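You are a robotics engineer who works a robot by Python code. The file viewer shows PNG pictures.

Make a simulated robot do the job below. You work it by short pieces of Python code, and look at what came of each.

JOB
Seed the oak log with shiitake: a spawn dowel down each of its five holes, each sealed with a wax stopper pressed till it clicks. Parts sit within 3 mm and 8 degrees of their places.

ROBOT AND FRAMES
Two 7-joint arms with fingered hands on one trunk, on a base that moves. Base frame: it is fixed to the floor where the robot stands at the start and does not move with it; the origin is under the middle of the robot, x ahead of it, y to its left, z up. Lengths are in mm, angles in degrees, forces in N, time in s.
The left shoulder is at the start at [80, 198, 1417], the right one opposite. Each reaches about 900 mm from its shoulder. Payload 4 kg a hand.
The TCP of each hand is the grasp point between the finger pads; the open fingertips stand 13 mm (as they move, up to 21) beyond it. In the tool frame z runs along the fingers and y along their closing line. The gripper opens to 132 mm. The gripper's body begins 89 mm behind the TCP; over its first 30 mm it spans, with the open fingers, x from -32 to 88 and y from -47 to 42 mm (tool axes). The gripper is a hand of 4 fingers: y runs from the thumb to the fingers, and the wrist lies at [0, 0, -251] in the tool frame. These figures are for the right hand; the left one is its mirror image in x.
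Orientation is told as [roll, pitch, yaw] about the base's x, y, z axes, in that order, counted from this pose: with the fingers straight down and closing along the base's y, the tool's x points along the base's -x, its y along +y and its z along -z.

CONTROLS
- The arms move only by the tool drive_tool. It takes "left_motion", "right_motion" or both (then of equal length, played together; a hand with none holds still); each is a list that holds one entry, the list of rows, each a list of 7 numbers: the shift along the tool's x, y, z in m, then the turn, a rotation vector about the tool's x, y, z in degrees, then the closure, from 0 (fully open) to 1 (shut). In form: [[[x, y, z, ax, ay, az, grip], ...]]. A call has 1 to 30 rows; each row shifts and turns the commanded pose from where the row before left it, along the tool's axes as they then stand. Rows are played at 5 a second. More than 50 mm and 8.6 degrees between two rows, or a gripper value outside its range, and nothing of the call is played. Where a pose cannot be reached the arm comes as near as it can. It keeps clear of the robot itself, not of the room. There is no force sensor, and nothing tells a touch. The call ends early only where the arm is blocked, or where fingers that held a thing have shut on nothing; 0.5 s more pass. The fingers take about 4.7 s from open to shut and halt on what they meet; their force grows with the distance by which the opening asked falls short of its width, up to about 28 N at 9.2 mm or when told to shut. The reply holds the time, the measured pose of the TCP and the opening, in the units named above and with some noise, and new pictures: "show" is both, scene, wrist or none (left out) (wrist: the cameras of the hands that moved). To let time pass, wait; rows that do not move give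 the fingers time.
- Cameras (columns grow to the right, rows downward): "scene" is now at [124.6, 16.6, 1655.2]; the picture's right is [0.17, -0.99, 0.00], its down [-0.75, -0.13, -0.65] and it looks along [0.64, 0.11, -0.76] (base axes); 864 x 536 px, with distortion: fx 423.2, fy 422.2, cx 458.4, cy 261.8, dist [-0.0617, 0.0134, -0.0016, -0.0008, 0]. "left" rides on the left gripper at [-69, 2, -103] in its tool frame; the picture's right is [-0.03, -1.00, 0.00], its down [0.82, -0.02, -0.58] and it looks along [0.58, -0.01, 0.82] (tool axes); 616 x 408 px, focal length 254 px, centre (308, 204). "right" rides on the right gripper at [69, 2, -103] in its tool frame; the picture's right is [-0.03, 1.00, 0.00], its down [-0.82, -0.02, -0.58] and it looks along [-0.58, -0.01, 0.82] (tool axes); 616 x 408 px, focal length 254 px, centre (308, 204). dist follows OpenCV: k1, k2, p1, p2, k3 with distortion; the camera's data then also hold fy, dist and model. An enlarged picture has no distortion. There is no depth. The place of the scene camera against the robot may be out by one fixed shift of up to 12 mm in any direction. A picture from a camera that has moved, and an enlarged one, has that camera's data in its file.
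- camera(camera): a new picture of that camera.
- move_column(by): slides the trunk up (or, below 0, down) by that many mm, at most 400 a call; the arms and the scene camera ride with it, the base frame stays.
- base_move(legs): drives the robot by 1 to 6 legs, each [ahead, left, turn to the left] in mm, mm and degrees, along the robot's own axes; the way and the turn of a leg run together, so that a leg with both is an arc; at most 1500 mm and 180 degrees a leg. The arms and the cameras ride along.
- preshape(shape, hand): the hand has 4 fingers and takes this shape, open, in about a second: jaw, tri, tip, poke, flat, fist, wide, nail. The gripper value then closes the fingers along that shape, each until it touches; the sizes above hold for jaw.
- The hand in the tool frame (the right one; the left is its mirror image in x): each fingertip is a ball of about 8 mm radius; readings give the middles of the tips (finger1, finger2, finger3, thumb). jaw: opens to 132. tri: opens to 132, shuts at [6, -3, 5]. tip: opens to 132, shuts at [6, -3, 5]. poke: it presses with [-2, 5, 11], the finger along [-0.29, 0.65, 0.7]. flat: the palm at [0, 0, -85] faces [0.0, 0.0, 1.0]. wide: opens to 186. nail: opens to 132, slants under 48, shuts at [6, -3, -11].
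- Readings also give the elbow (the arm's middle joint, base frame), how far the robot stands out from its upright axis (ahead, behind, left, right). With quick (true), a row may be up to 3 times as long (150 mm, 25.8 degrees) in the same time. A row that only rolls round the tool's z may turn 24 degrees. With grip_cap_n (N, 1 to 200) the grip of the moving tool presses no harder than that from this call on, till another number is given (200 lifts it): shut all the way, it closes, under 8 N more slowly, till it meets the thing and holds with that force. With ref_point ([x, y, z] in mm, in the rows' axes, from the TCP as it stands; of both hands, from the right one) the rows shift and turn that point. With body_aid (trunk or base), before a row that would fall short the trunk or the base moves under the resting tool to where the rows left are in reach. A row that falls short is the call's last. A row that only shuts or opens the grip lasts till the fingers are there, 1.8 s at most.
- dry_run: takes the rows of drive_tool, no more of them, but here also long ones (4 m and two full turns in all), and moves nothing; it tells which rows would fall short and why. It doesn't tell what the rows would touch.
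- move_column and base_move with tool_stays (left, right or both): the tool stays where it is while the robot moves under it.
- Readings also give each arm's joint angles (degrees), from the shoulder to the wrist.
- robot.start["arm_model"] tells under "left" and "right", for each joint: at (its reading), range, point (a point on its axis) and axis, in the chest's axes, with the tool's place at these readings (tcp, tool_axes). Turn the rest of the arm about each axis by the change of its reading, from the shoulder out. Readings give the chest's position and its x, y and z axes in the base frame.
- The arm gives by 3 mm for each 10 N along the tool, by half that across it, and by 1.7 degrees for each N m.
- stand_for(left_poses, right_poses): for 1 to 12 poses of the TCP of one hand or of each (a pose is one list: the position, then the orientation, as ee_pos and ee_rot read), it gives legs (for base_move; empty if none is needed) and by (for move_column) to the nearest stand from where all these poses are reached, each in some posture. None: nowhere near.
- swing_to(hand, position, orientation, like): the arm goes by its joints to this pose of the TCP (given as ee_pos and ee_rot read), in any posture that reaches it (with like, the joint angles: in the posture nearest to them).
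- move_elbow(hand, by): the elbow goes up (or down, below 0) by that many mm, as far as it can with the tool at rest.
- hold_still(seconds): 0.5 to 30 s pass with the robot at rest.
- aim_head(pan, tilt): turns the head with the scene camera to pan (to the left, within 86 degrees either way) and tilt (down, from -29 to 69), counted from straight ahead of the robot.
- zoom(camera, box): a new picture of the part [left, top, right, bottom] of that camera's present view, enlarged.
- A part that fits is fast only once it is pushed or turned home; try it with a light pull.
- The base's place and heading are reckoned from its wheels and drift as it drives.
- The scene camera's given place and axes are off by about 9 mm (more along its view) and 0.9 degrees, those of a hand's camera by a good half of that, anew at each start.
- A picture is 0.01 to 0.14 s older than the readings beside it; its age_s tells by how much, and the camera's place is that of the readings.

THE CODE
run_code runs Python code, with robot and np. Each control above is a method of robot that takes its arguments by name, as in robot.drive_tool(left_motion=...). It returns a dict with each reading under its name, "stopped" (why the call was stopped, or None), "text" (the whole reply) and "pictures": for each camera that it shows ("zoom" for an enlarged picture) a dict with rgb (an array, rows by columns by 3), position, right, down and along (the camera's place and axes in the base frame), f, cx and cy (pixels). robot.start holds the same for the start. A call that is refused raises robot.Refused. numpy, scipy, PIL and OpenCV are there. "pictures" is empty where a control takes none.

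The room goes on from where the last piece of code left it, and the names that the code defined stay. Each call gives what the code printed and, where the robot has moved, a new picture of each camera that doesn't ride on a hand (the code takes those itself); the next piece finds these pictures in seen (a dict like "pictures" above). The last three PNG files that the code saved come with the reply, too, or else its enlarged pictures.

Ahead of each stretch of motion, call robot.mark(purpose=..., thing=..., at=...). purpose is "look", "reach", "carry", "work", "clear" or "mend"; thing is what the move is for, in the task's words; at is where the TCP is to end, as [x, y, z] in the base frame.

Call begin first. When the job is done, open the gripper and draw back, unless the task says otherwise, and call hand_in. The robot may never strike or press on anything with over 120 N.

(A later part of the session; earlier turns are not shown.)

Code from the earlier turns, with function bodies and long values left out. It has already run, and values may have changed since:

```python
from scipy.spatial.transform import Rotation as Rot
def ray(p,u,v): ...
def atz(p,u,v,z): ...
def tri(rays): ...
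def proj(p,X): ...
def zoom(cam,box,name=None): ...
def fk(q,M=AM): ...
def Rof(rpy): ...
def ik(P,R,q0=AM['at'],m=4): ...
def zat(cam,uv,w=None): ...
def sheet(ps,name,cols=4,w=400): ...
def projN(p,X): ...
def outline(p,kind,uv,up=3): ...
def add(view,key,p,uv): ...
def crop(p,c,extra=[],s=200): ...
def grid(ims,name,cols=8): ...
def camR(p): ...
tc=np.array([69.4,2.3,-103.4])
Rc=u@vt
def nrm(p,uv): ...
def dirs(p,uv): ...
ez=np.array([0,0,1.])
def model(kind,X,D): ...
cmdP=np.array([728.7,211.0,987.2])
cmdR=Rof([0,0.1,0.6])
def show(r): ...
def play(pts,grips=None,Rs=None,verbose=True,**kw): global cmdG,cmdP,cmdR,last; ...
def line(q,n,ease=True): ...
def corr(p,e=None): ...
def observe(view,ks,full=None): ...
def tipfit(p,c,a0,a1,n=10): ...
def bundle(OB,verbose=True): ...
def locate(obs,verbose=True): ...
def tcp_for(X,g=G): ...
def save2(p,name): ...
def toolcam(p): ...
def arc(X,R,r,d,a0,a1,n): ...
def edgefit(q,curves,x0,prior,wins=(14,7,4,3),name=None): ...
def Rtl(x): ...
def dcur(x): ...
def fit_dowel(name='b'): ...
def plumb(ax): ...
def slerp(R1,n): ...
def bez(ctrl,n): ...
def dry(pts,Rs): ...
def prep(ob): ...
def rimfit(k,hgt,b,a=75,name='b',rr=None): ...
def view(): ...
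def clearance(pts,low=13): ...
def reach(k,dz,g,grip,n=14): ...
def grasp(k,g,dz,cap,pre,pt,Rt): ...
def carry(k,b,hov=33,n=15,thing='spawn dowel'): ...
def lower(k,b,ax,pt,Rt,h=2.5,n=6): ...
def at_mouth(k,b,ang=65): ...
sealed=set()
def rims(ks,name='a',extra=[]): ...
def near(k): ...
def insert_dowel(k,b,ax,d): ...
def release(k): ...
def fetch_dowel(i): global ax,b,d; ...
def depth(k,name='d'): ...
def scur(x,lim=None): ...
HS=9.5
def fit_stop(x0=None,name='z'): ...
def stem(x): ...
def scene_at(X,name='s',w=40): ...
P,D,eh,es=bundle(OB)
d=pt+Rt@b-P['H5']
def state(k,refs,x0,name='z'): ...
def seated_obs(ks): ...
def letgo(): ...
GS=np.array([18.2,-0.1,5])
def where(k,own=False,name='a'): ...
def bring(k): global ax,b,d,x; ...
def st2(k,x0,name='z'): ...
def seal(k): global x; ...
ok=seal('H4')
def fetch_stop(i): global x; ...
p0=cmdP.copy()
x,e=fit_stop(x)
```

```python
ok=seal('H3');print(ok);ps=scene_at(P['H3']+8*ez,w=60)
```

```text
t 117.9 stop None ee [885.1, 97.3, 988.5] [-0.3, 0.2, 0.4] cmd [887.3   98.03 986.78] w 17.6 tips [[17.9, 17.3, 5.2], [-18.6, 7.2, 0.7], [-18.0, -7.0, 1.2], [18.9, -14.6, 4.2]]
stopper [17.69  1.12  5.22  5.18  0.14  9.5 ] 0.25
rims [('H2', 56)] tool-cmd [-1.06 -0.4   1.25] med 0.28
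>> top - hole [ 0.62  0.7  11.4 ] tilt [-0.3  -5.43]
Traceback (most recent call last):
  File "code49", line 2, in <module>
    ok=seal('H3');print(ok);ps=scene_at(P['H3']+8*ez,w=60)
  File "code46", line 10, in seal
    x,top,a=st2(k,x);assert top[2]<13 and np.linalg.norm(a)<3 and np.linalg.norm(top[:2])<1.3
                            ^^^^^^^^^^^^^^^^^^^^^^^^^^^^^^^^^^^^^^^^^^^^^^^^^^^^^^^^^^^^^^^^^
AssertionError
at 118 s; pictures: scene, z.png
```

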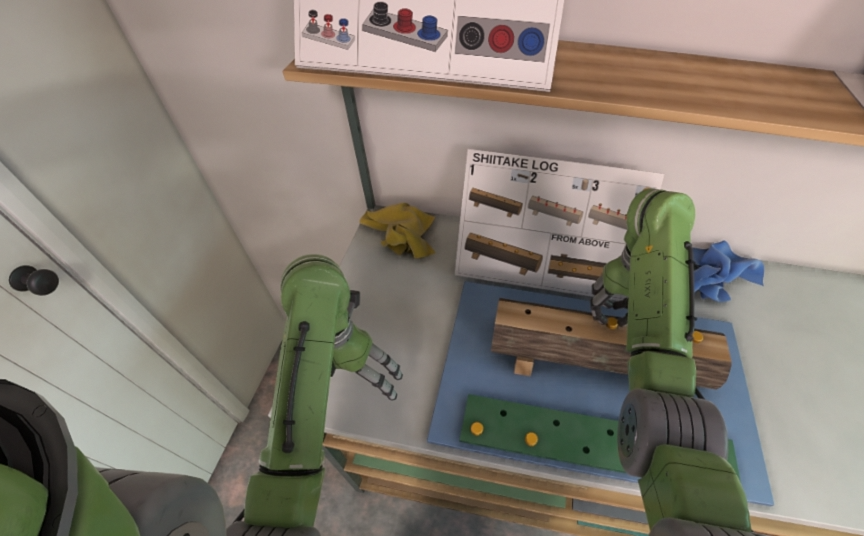

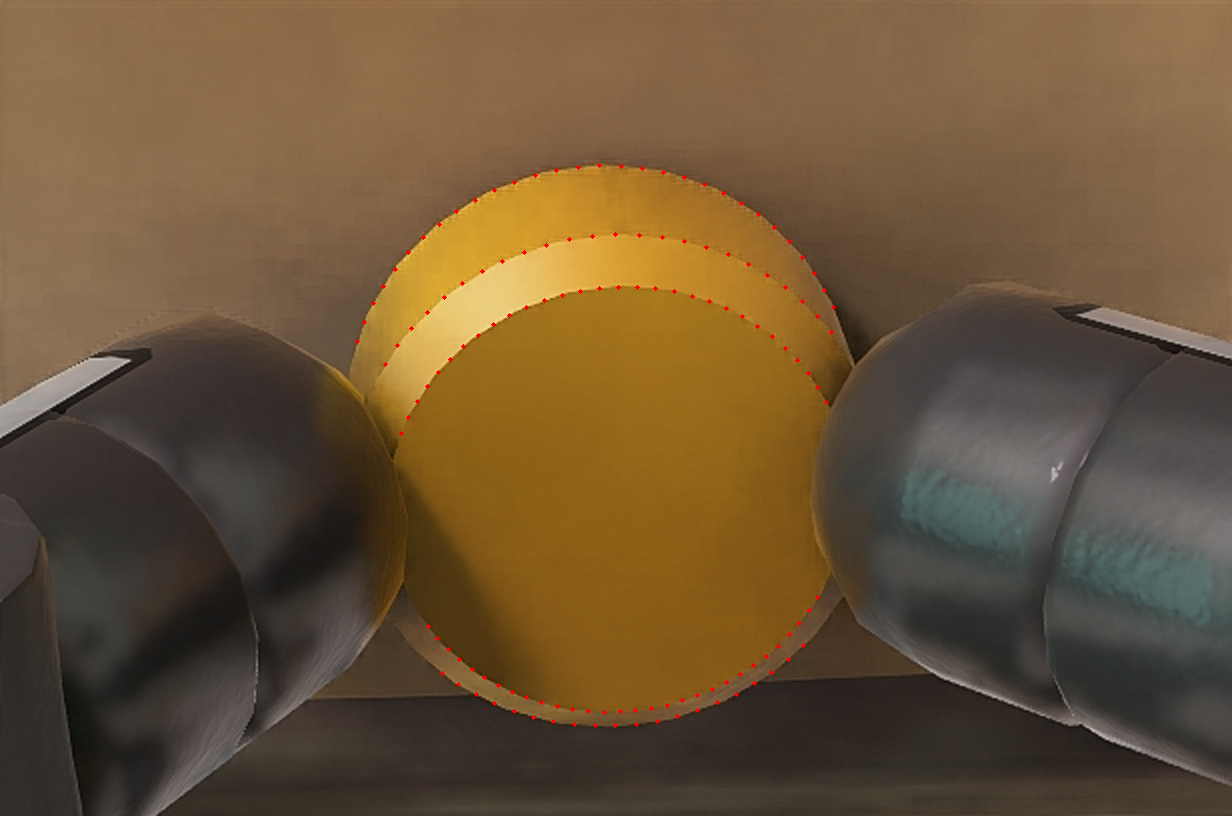

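```python
def press(k,top):
    global x
    p0=cmdP.copy()-np.r_[0.5*top[:2],0];fl=top[2]-9.8
    robot.mark(purpose='work',thing='wax stopper',at=(p0-(fl+1.5)*ez).tolist())
    play([p0-ez*h for h in(fl+.5,fl+3,fl+5.5,fl+8.3,fl+8.3)])
    x,top,a=st2(k,np.r_[x[:2],x[2]-1,0,0,HS],'b');assert top[2]<10.6 and np.linalg.norm(a)<1.5
    robot.mark(purpose='work',thing='wax stopper',at=(p0-(fl-2.5)*ez).tolist())
    play([p0-ez*h for h in(fl+4,fl+1,fl-1,fl-2.5)])
    x,top,a=st2(k,x+[0,0,3.5,0,0,0]);return top[2]<10.4
x,top,a=st2('H3',x)
ok=press('H3',top);print(ok);ps=scene_at(P['H3']+8*ez,w=60)
```

```text
stopper [17.69  1.12  5.22  5.19  0.15  9.5 ] 0.24
rims [('H2', 56)] tool-cmd [-1.06 -0.4   1.25] med 0.28
>> top - hole [ 0.62  0.7  11.4 ] tilt [-0.31 -5.43]
t 119.0 stop None ee [885.2, 97.6, 984.9] [-0.3, -0.1, 0.5] cmd [886.98  97.68 976.88] w 17.7 tips [[18.1, 16.2, 4.4], [-18.6, 7.2, 0.7], [-18.0, -7.0, 1.2], [19.5, -15.8, 5.6]]
stopper [17.68  0.26  3.89 -0.2   0.01  9.5 ] 0.24
rims [('H2', 54)] tool-cmd [-1.19  0.12  7.91] med 0.27
>> top - hole [0.21 0.02 9.47] tilt [-0.13 -0.08]
t 120.3 stop None ee [885.9, 98.9, 989.9] [-0.3, 0.0, 0.5] cmd [886.98  97.68 987.68] w 15.3 tips [[18.1, 12.2, 4.6], [-18.8, 8.0, 1.5], [-17.3, -7.9, 1.5], [19.7, -13.2, 4.0]]
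stopper [17.84  0.01  8.95 -0.38 -0.17  9.5 ] 0.24
rims [('H2', 55)] tool-cmd [-1.05  0.4   2.19] med 0.25
>> top - hole [0.19 0.   9.48] tilt [0.05 0.07]
True
at 120 s; pictures: scene, b.png, z.png, s.png
```

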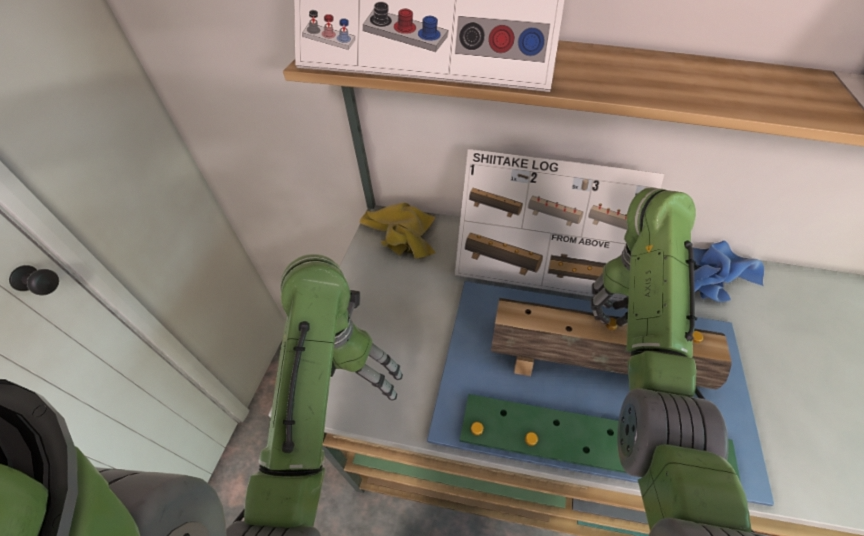

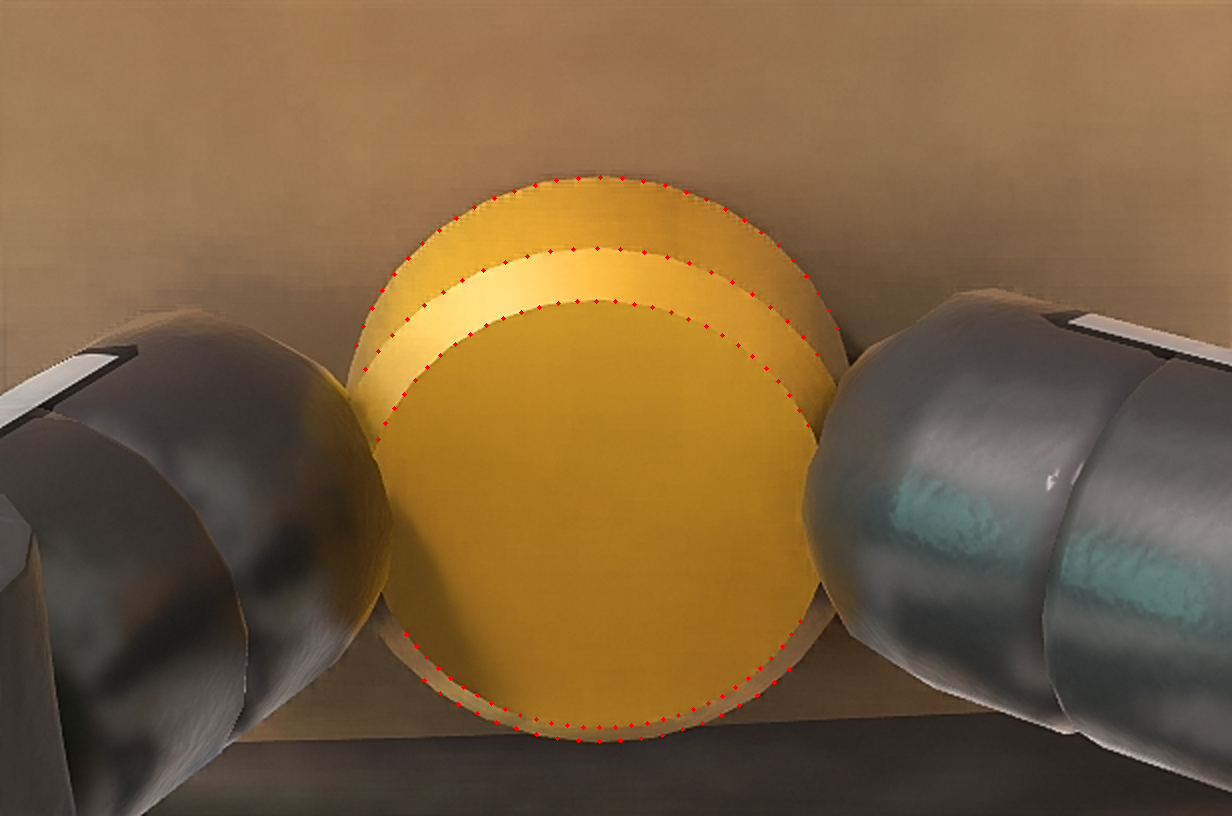

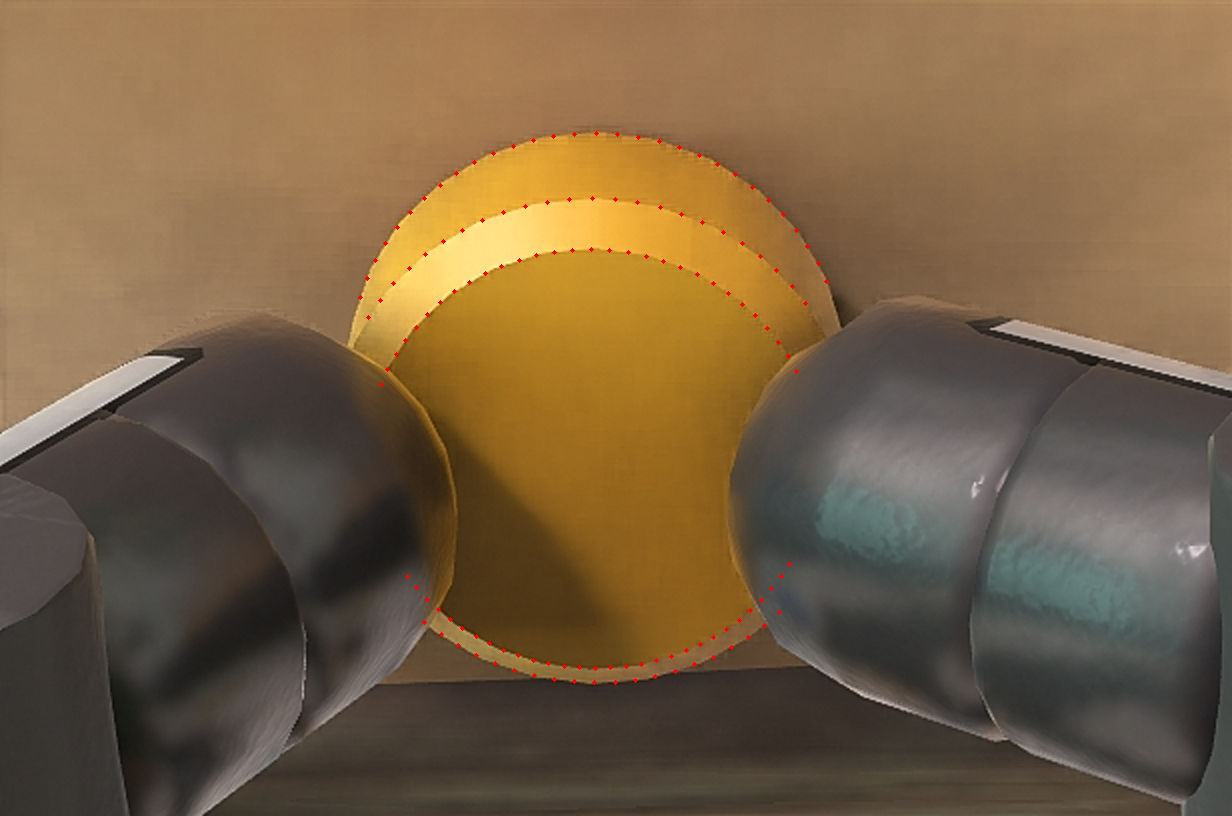

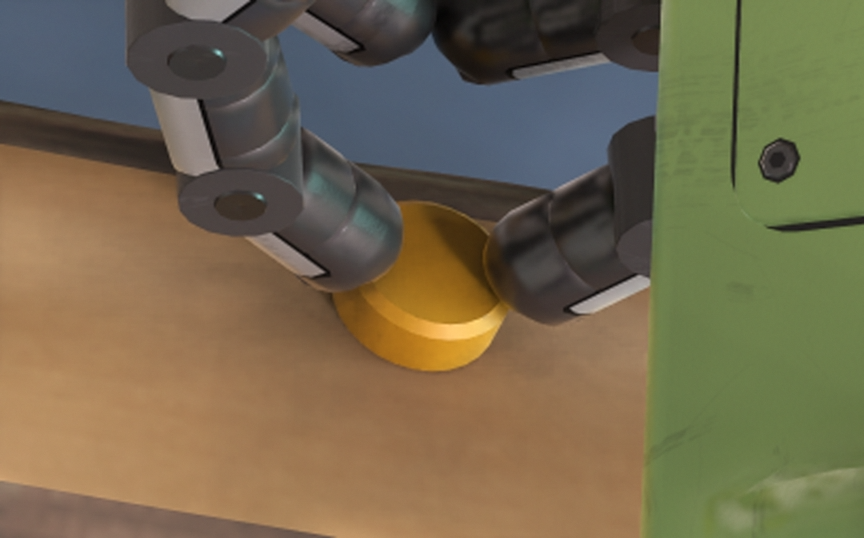

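```python
sealed.add('H3')
offR=np.array([-1.7,0.3,1.2]);offH=np.array([-1.4,-0.1,0.9])
def fetch_stop(i):
    global x
    k='S%d'%i
    reach(k,0.8,GS,0.74,n=15)
    x,e=fit_stop([18.2,0,4.4,0,0,HS],'b');assert e<0.4
    d=cmdR@(x[:3]-[18.1,-0.3,2.3]);print('corr',d);assert np.linalg.norm(d)<4.5
    t=cmdP+d*[0.7,0.7,1]
    play([t+0.8*ez,t,t],grips=[0.77,0.8,1.0],grip_cap_n=8)
    x,e=fit_stop([18,-.3,3.5,0,0,HS]);assert e<0.4 and x[2]<4.3 and abs(x[0]-18)<1.8
letgo();fetch_stop(2);bring('H2')
```

```text
t 122.0 stop None ee [885.3, 98.5, 991.2] [-0.3, 0.2, 0.5] cmd [886.98  97.68 990.68] w 33.1 tips [[18.1, 25.3, 5.3], [-18.0, 23.8, 5.5], [-18.3, -23.6, 5.1], [18.6, -25.0, 5.9]]
t 125.5 stop None ee [673.9, 220.1, 889.9] [0.1, -0.1, 0.4] cmd [676.18 220.21 886.57] w 34.2 tips [[18.5, 23.9, 4.5], [-17.9, 24.8, 5.5], [-17.7, -25.1, 5.1], [18.6, -25.0, 5.9]]
stopper [17.51 -0.35  5.    0.05  0.03  9.5 ] 0.24
corr [ 0.59 -0.05 -2.7 ]
t 126.9 stop None ee [675.7, 221.1, 886.8] [-0.4, 0.0, 0.5] cmd [676.59 220.17 883.87] w 19.1 tips [[18.4, 16.5, 3.8], [-17.6, 7.3, 1.1], [-17.6, -7.5, 0.7], [19.4, -17.0, 3.5]]
stopper [18.31 -0.47  3.91 -0.45  0.    9.5 ] 0.25
t 130.7 stop None ee [862.5, 177.4, 1027.2] [-0.1, 0.0, 0.5] cmd [ 863.68  178.55 1026.44] w 17.6 tips [[18.4, 16.5, 3.8], [-18.1, 7.1, 2.1], [-17.6, -7.5, 0.7], [18.9, -16.8, 4.7]]
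stopper [18.22 -0.69  5.04 -2.    0.37  9.5 ] 0.24
rims [('H1', 68), ('H2', 56)] tool-cmd [-1.91 -1.23  0.63] med 0.24
stem - hole [-0.56 -0.88 33.64] [-0.01  0.03 -1.  ]
rims [('H1', 68)] tool-cmd [-1.97 -1.43  0.86] med 0.25
 by the neighbours [-0.62 -1.07 33.87]
t 132.1 stop None ee [861.6, 180.2, 993.5] [-2.0, -0.4, 0.4] cmd [863.8  179.64 993.8 ] w 17.6 tips [[18.4, 16.5, 3.8], [-18.1, 7.1, 2.1], [-17.6, -7.5, 0.7], [18.9, -16.8, 4.7]]
stopper [18.22 -0.69  5.02 -2.02  0.35  9.5 ] 0.24
rims [('H1', 40)] tool-cmd [-2.26 -0.03  0.83] med 0.25
stem - hole [-0.55  0.66  1.04] [ 0.  0. -1.]
at 132 s; pictures: scene, z.png, c.png, a.png
```

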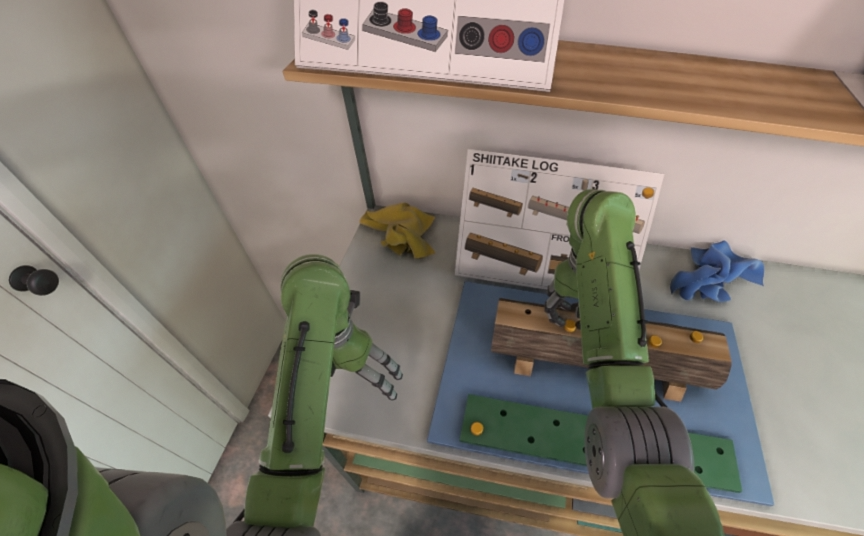

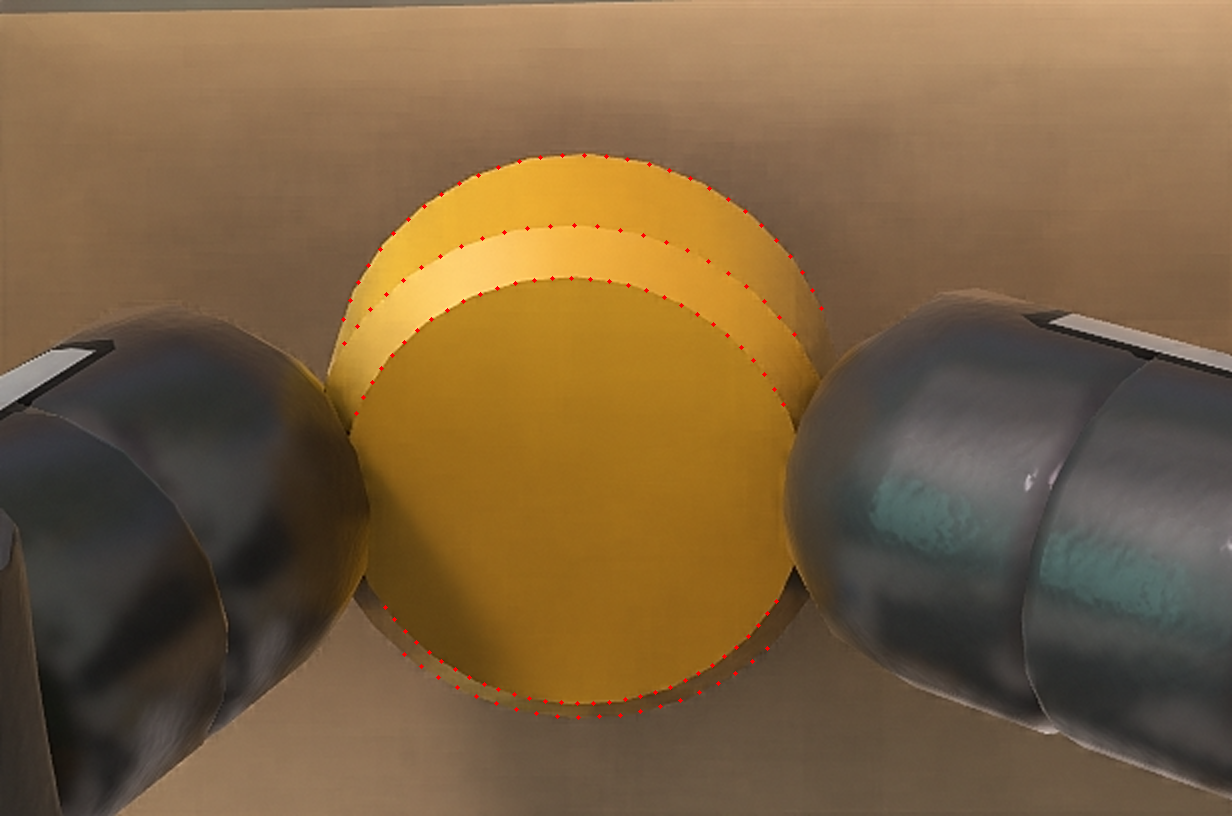

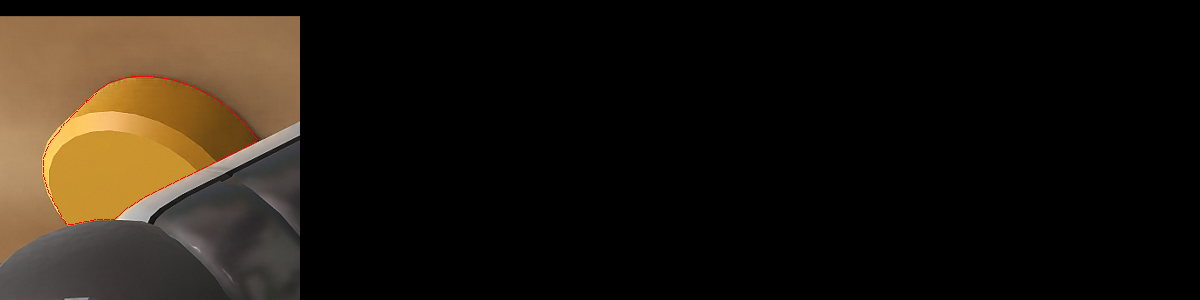

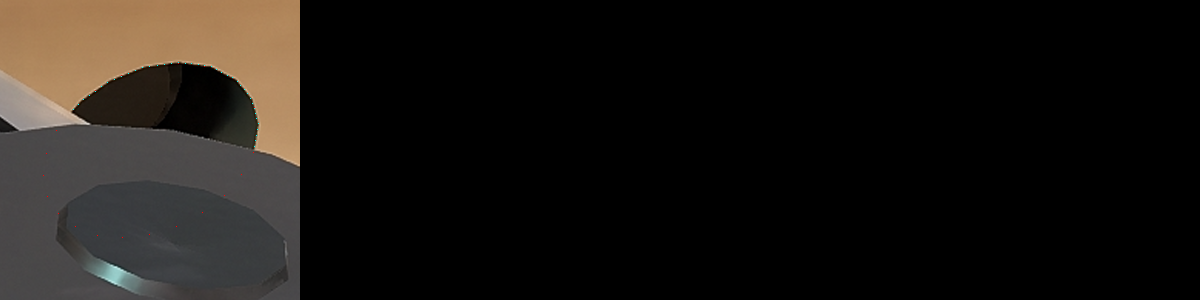

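```python
def seal(k):
    global x
    assert np.linalg.norm(d[:2])<1.8
    p0=cmdP.copy();c=np.r_[-0.7*d[:2],0];tot=d[2]+7.5-2.0
    play([p0+c-ez*tot*s for s in(.2,.45,.75,1)])
    x,top,a=st2(k,x);assert top[2]<13 and np.linalg.norm(a)<6 and np.linalg.norm(top[:2])<1.4
    return press(k,top)
ok=seal('H2');print(ok);ps=scene_at(P['H2']+8*ez,w=60)
```

```text
t 133.2 stop None ee [863.2, 179.5, 987.7] [-2.0, -0.5, 0.4] cmd [864.19 179.17 987.26] w 17.6 tips [[18.4, 16.5, 3.8], [-18.1, 7.1, 2.1], [-17.6, -7.5, 0.7], [18.9, -16.8, 4.7]]
stopper [18.21 -0.68  5.05 -1.96  0.34  9.5 ] 0.25
rims [('H1', 30)] tool-cmd [-1.7   0.06  0.93] med 0.26
>> top - hole [ 0.39  0.26 11.57] tilt [ 0.06 -0.04]
t 134.7 stop None ee [861.0, 178.9, 985.4] [-2.0, -0.4, 0.3] cmd [863.99 179.04 977.19] w 18.0 tips [[18.4, 16.5, 3.8], [-18.1, 7.1, 2.1], [-17.6, -7.5, 0.7], [18.9, -16.8, 4.7]]
stopper [18.24 -0.86  3.6  -2.06  0.42  9.5 ] 0.24
rims [('H1', 20)] tool-cmd [-1.69  0.02  7.39] med 0.26
>> top - hole [0.16 0.   9.41] tilt [-0.   -0.04]
t 136.0 stop None ee [862.1, 179.6, 991.0] [-2.1, -0.2, 0.4] cmd [863.99 179.04 987.99] w 13.1 tips [[17.3, 10.7, 3.9], [-17.9, 7.7, 1.9], [-18.0, -7.6, 1.7], [18.5, -11.9, 3.9]]
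stopper [17.18 -1.63 10.48 -2.    0.24  9.5 ] 0.24
rims [('H1', 35)] tool-cmd [-2.73  0.89  3.25] med 0.27
>> top - hole [ 0.21 -0.13  9.29] tilt [-0.02  0.06]
True
at 136 s; pictures: scene, b.png, z.png, s.png
```

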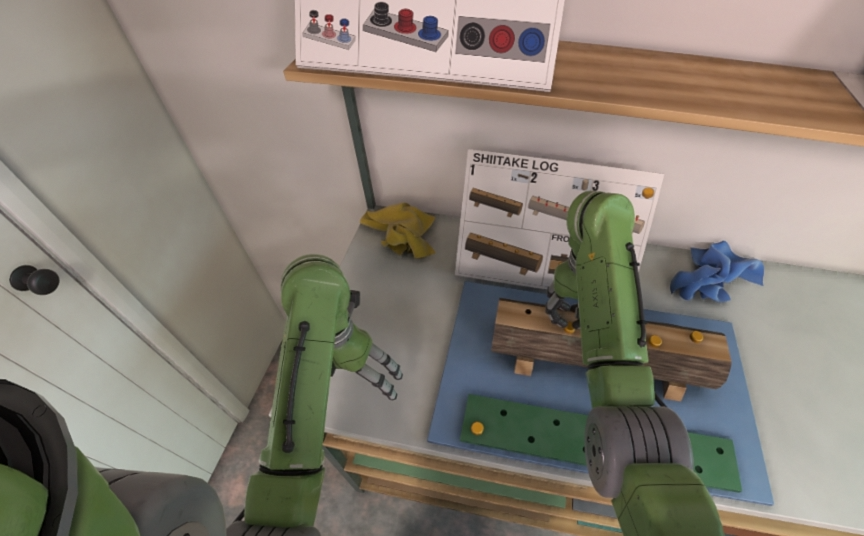

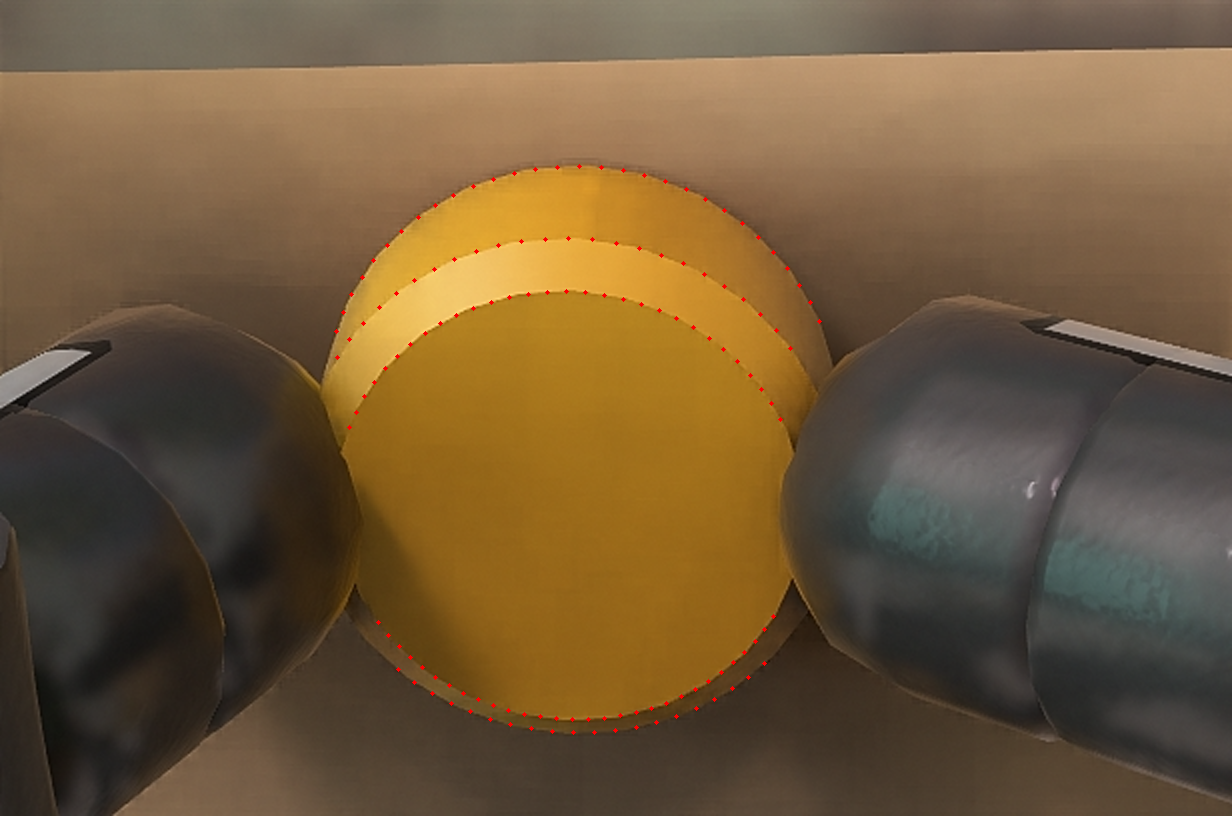

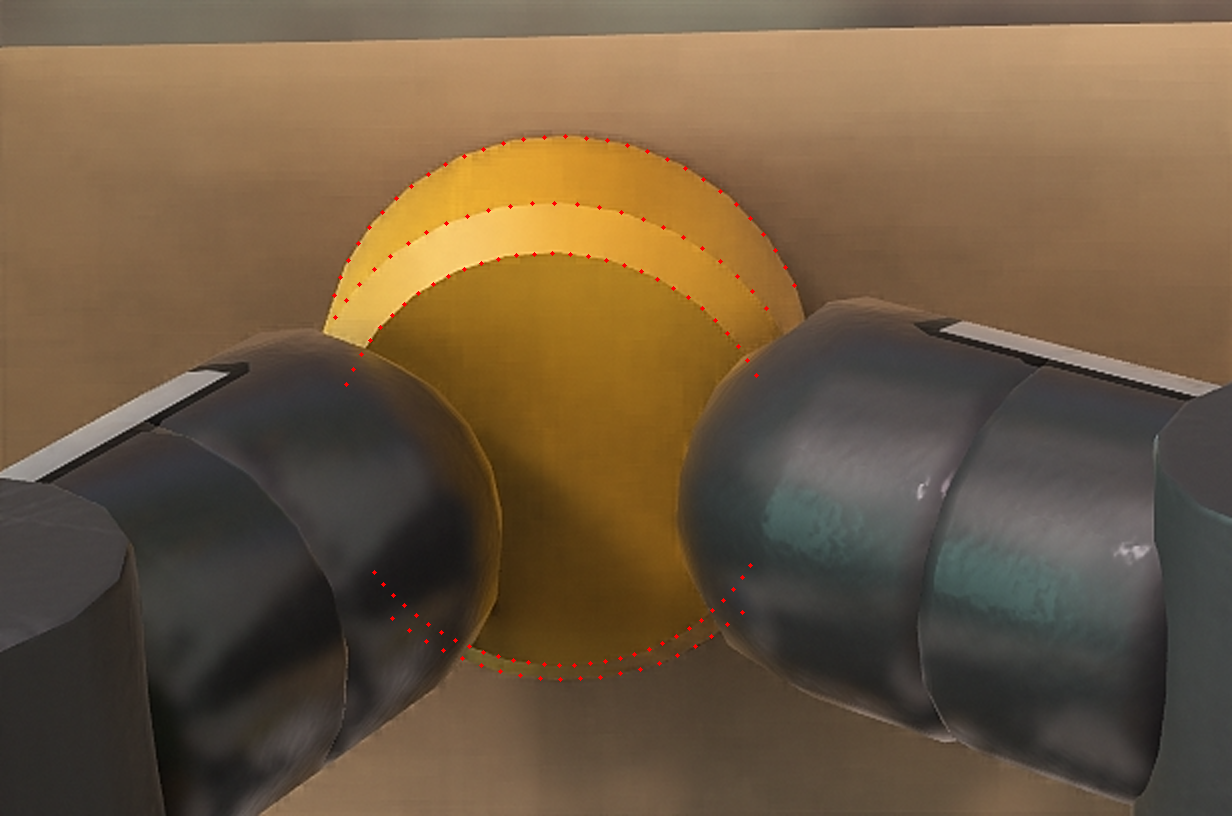

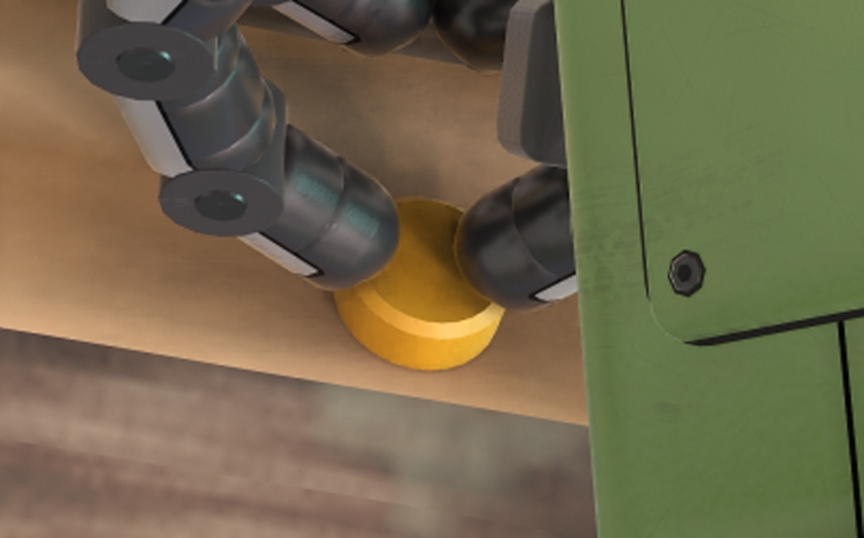

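```python
sealed.add('H2')
for i in range(1,6): P['SH%d'%i]=P['H%d'%i]+[0.1,0,9.6]
letgo();fetch_stop(1)
def where(k,own=False,name='a'):
    i=int(k[1]);ex=seated_obs([s for s in sealed if s!=k and abs(int(s[1])-i)<=2])
    if ex and name: grid([crop(o[2],o[3],s=300) for o in ex],'c',4)
    hs=[h for h in near(k) if own or h!=k]
    return rims(hs,name if hs else None,ex)
bring('H1')
```

```text
t 137.5 stop None ee [863.0, 178.9, 993.0] [-2.1, -0.3, 0.5] cmd [863.99 179.04 990.99] w 34.7 tips [[16.9, 25.8, 4.9], [-18.7, 24.7, 4.7], [-18.1, -25.3, 4.6], [17.3, -25.2, 5.2]]
t 140.8 stop None ee [674.8, 319.9, 887.8] [0.0, 0.1, 0.4] cmd [676.36 320.14 886.57] w 34.9 tips [[16.9, 25.8, 4.9], [-17.5, 23.5, 5.3], [-18.1, -25.3, 4.6], [17.3, -25.2, 5.2]]
stopper [18.45  0.34  5.03 -0.09 -0.2   9.5 ] 0.24
corr [-0.36  0.64 -2.73]
t 142.1 stop None ee [674.1, 319.7, 887.1] [-0.1, 0.1, 0.4] cmd [676.11 320.59 883.84] w 22.0 tips [[17.5, 15.2, 4.2], [-18.3, 7.6, 1.2], [-18.3, -7.9, 1.5], [18.2, -18.1, 3.5]]
stopper [18.12 -0.98  3.5  -0.19 -0.28  9.5 ] 0.24
t 145.7 stop None ee [886.6, 258.5, 1027.7] [-0.1, 0.2, 0.4] cmd [ 887.44  259.05 1026.04] w 18.6 tips [[17.5, 15.2, 4.2], [-18.3, 7.6, 1.2], [-17.8, -7.1, 0.7], [17.6, -16.6, 4.0]]
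stopper [18.2  -0.62  4.71 -1.6  -0.    9.5 ] 0.24
rims [('H1', 61)] tool-cmd [-0.99 -0.07  1.58] med 0.18
stem - hole [ 0.15  0.76 34.55] [-0.01  0.02 -1.  ]
rims [] tool-cmd [-0.7  0.1  1. ] med 0.6
 by the neighbours [ 0.44  0.93 33.97]
t 147.8 stop None ee [884.8, 257.4, 995.8] [-1.6, 0.1, 0.4] cmd [887.41 258.86 992.89] w 18.6 tips [[17.5, 15.2, 4.2], [-18.3, 7.6, 1.2], [-17.8, -7.1, 0.7], [17.6, -16.6, 4.0]]
stopper [18.21 -0.62  4.69 -1.61 -0.04  9.5 ] 0.24
rims [] tool-cmd [  0.88 -12.83 -14.15] med 6.87
stem - hole [  2.06 -12.75 -14.35] [-0. -0. -1.]
at 148 s; pictures: scene, b.png, z.png, c.png
```

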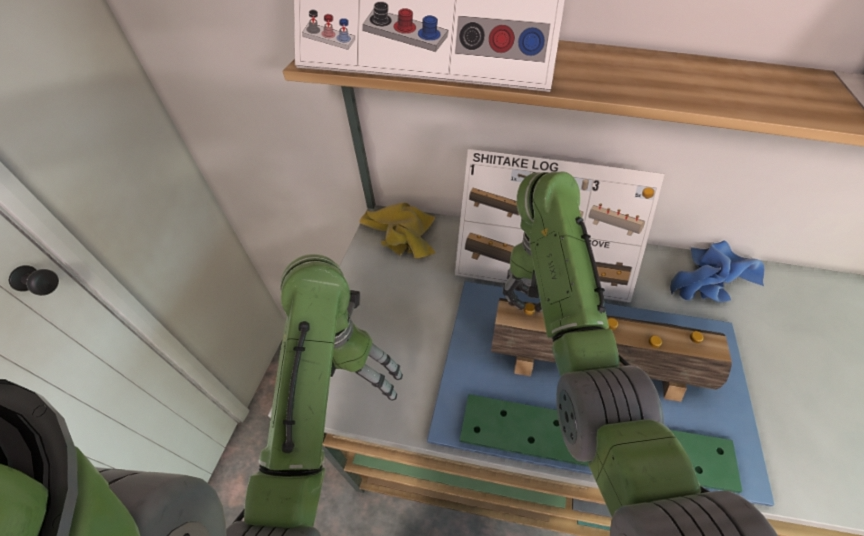

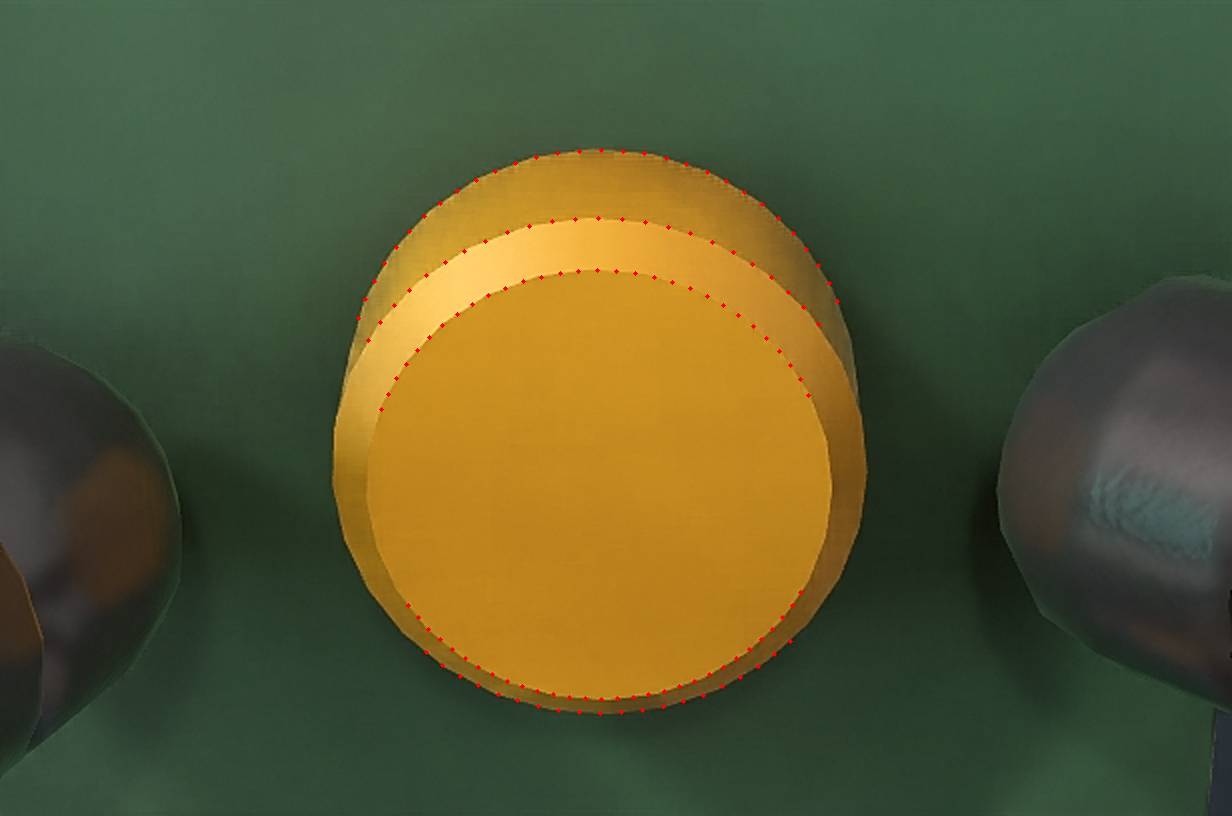

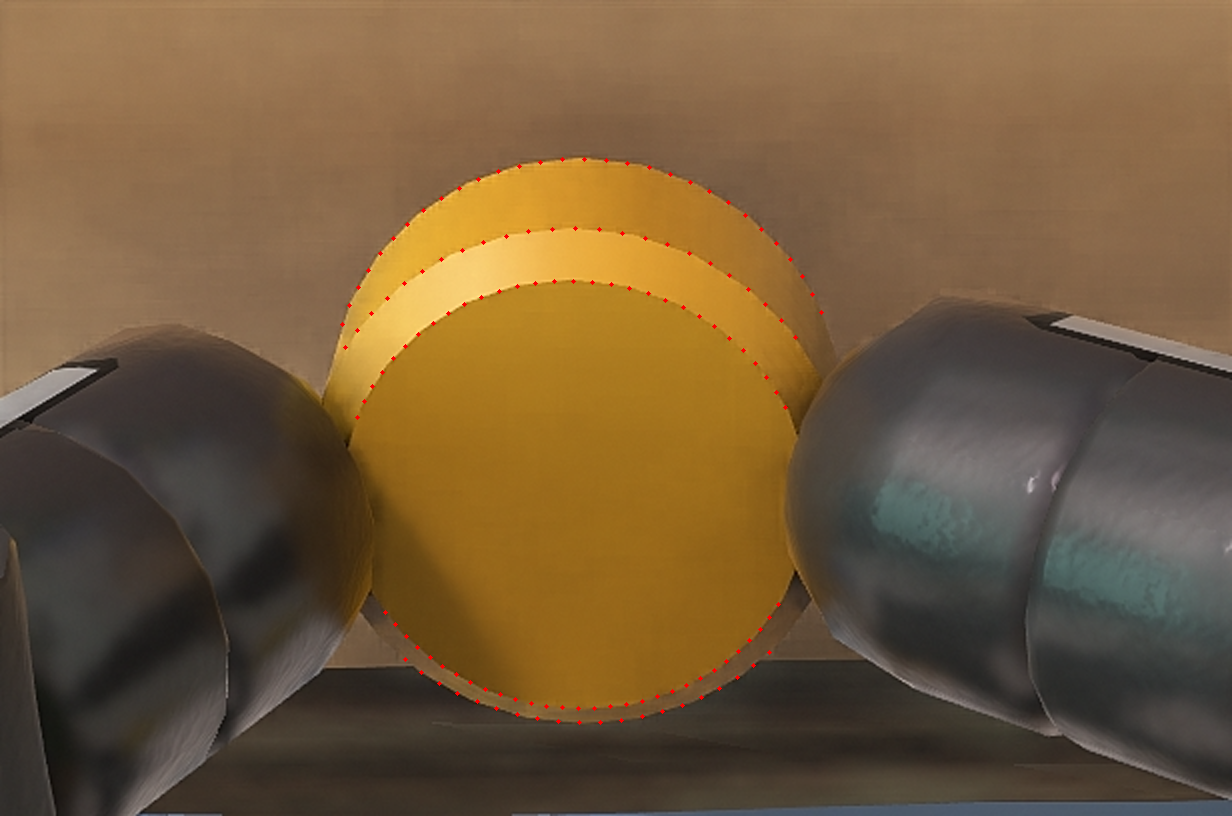

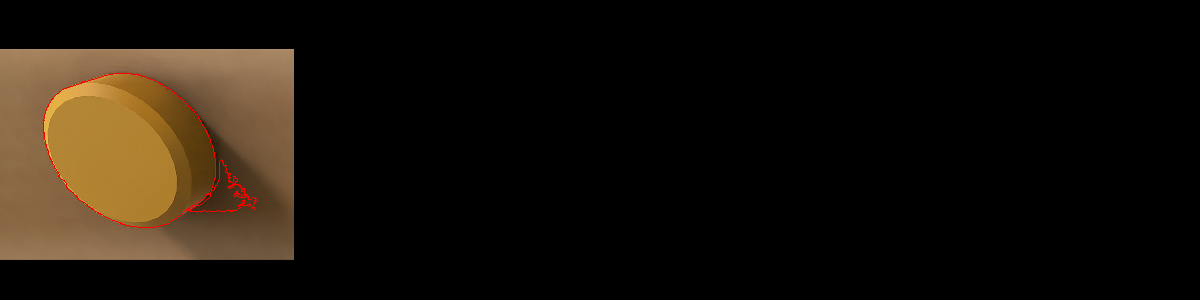

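```python
def where(k,own=False,name='a'):
    full=robot.camera(camera='right')['pictures']['right'];X=P['SH2'];p=zat('right',projN(corr(full),X-4*ez));q=toolcam(p)
    Rt0=camR(full)@Rc.T;pt0=full['position']-Rt0@tc
    v=full['position']-X;a0=np.degrees(np.arctan2(v[1],v[0]));I=np.eye(3);r,c=D['rs'],D['cs']
    W=[arc(X,I,r-c,0,0,355,72),arc(X,I,r,c,a0-100,a0+100,40),arc(X,I,r,HS,a0-75,a0+75,30)]
    pose=lambda y:(pt0+y[:3],Rot.from_rotvec(np.radians(y[3:])).as_matrix()@Rt0)
    def cur(y):
        pt,Rt=pose(y);return [(w-pt)@Rt for w in W]
    pr=lambda y:np.r_[y[:3]/1.2,y[3:]/.12]
    y,e=min([edgefit(q,cur,[a,b_,0,0,0,0],pr,wins=(8,4,3)) for a,b_ in[(0,0),(1,1),(-1,-1),(1,-1),(-1,1)]],key=lambda t:t[1])
    y,e=edgefit(q,cur,y,pr,wins=(3,),name=name);pt,Rt=pose(y);print('by stopper 2: tool-cmd',pt-cmdP,'y',y,'err',round(e,2));assert e<0.5
    return pt,Rt
x,e=fit_stop(x);b,ax=stem(x)
pt,Rt=where('H1');d=pt+Rt@b-P['H1'];print(d)
ps=scene_at(P['H1']+8*ez,w=60)
```

```text
stopper [18.21 -0.62  4.69 -1.61 -0.05  9.5 ] 0.24
by stopper 2: tool-cmd [-3.39 -1.78  3.11] y [-1.15 -0.1   1.27  0.01  0.02 -0.  ] err 0.19
[-2.22 -1.69  2.91]
at 148 s; pictures: z.png, a.png, s.png
```

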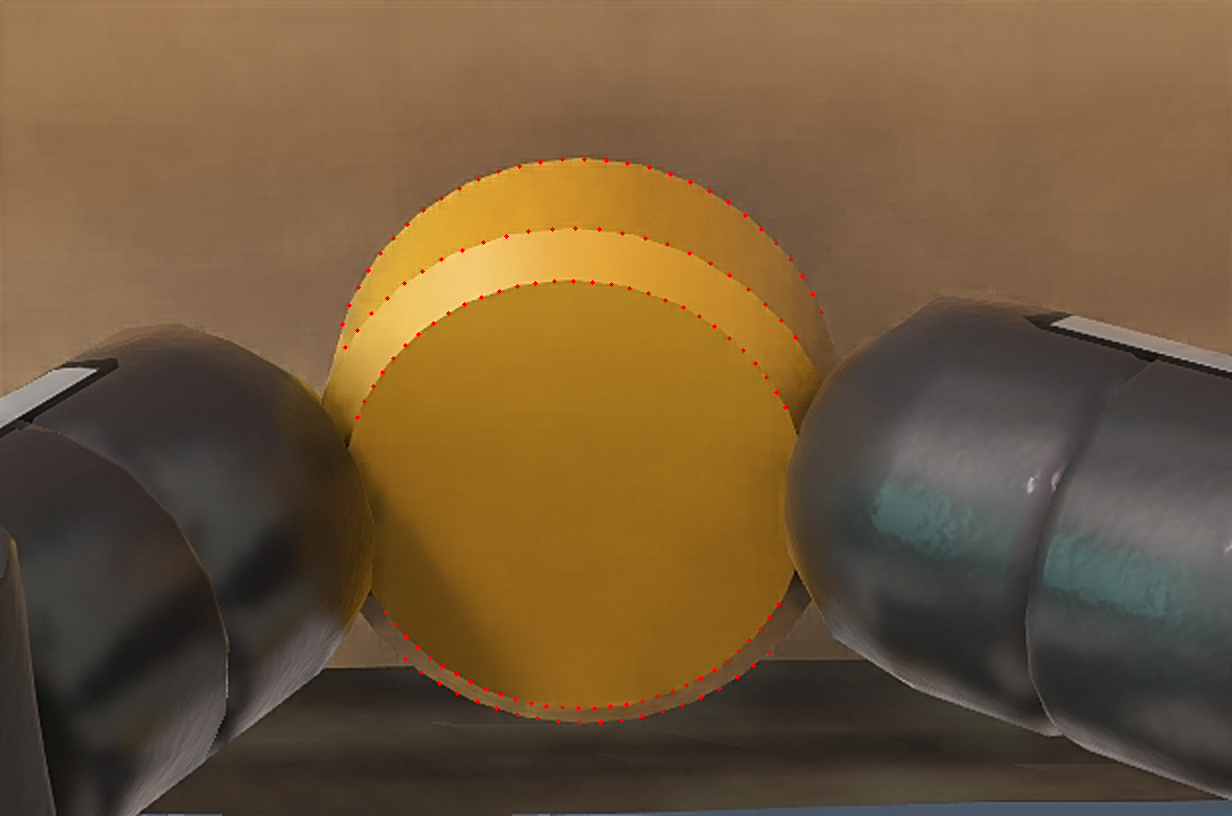

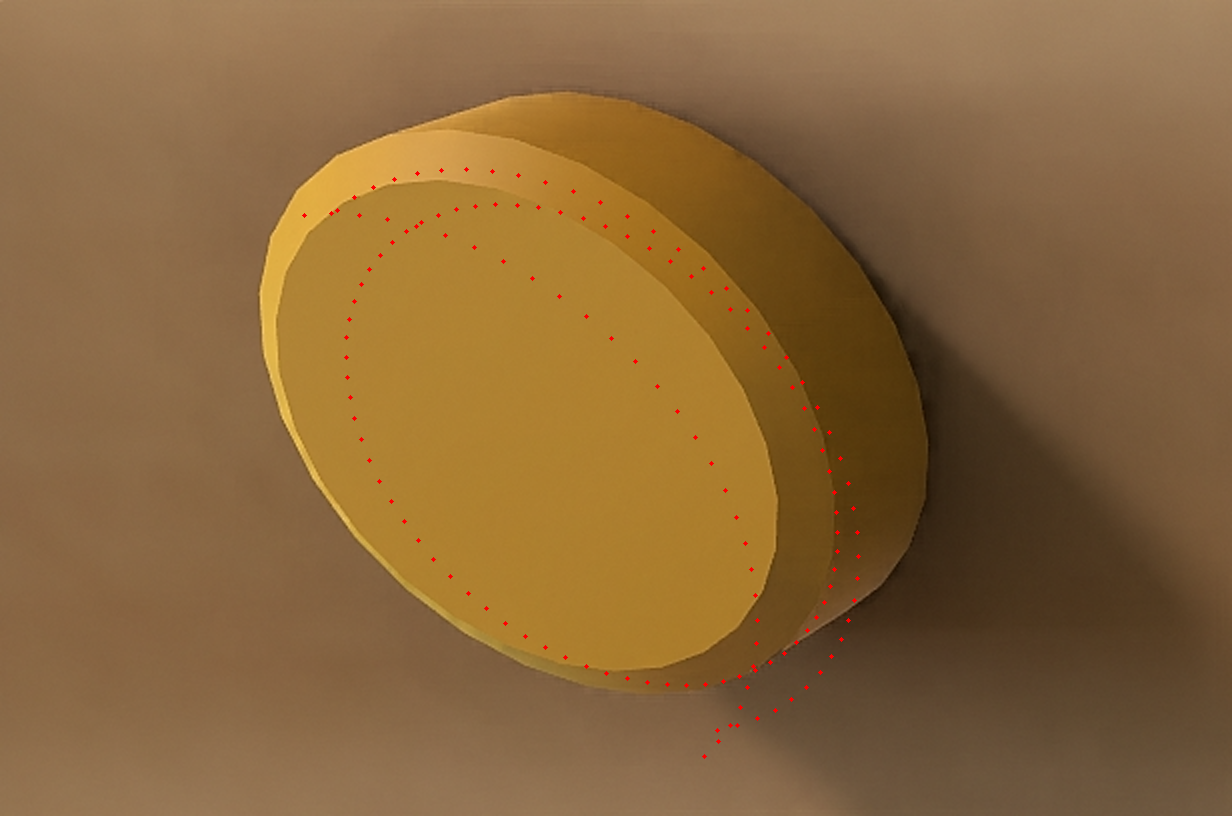

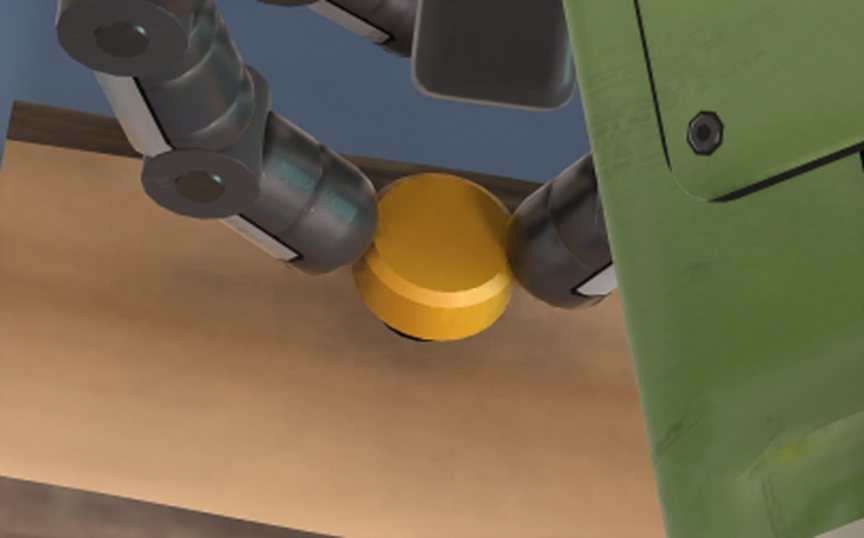

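```python
def where(k,own=False,name='a'):
    full=robot.camera(camera='right')['pictures']['right'];X=P['SH2'];p=zat('right',projN(corr(full),X-4*ez));q=toolcam(p)
    Rt0=camR(full)@Rc.T;pt0=full['position']-Rt0@tc
    v=full['position']-X;a0=np.degrees(np.arctan2(v[1],v[0]));I=np.eye(3);r,c=D['rs'],D['cs']
    W=[arc(X,I,r-c,0,0,355,72),arc(X,I,r,-c,a0-100,a0+100,40),arc(X,I,r,-HS,a0-75,a0+75,30)]
    pose=lambda y:(pt0+y[:3],Rot.from_rotvec(np.radians(y[3:])).as_matrix()@Rt0)
    def cur(y):
        pt,Rt=pose(y);return [(w-pt)@Rt for w in W]
    pr=lambda y:np.r_[y[:3]/1.2,y[3:]/.12]
    ys=np.array([edgefit(q,cur,[a,b_,0,0,0,0],pr,wins=(16,8,4,3))[0] for a,b_ in[(0,0),(.7,.7),(-.7,-.7),(.7,-.7),(-.7,.7)]])
    y,e=edgefit(q,cur,np.median(ys,0),pr,wins=(4,3),name=name or 'a');pt,Rt=pose(y);print('by stopper 2: tool-cmd',pt-cmdP,'y',y,'spread',ys[:,:3].std(0),'err',round(e,2));assert e<0.5
    return pt,Rt
pt,Rt=where('H1');d=pt+Rt@b-P['H1'];print(d)
```

```text
by stopper 2: tool-cmd [-2.25 -0.36  1.71] y [-0.    1.33 -0.13  0.    0.04 -0.  ] spread [0.93 3.16 5.2 ] err 0.24
[-1.08 -0.27  1.52]
at 148 s; pictures: a.png
```

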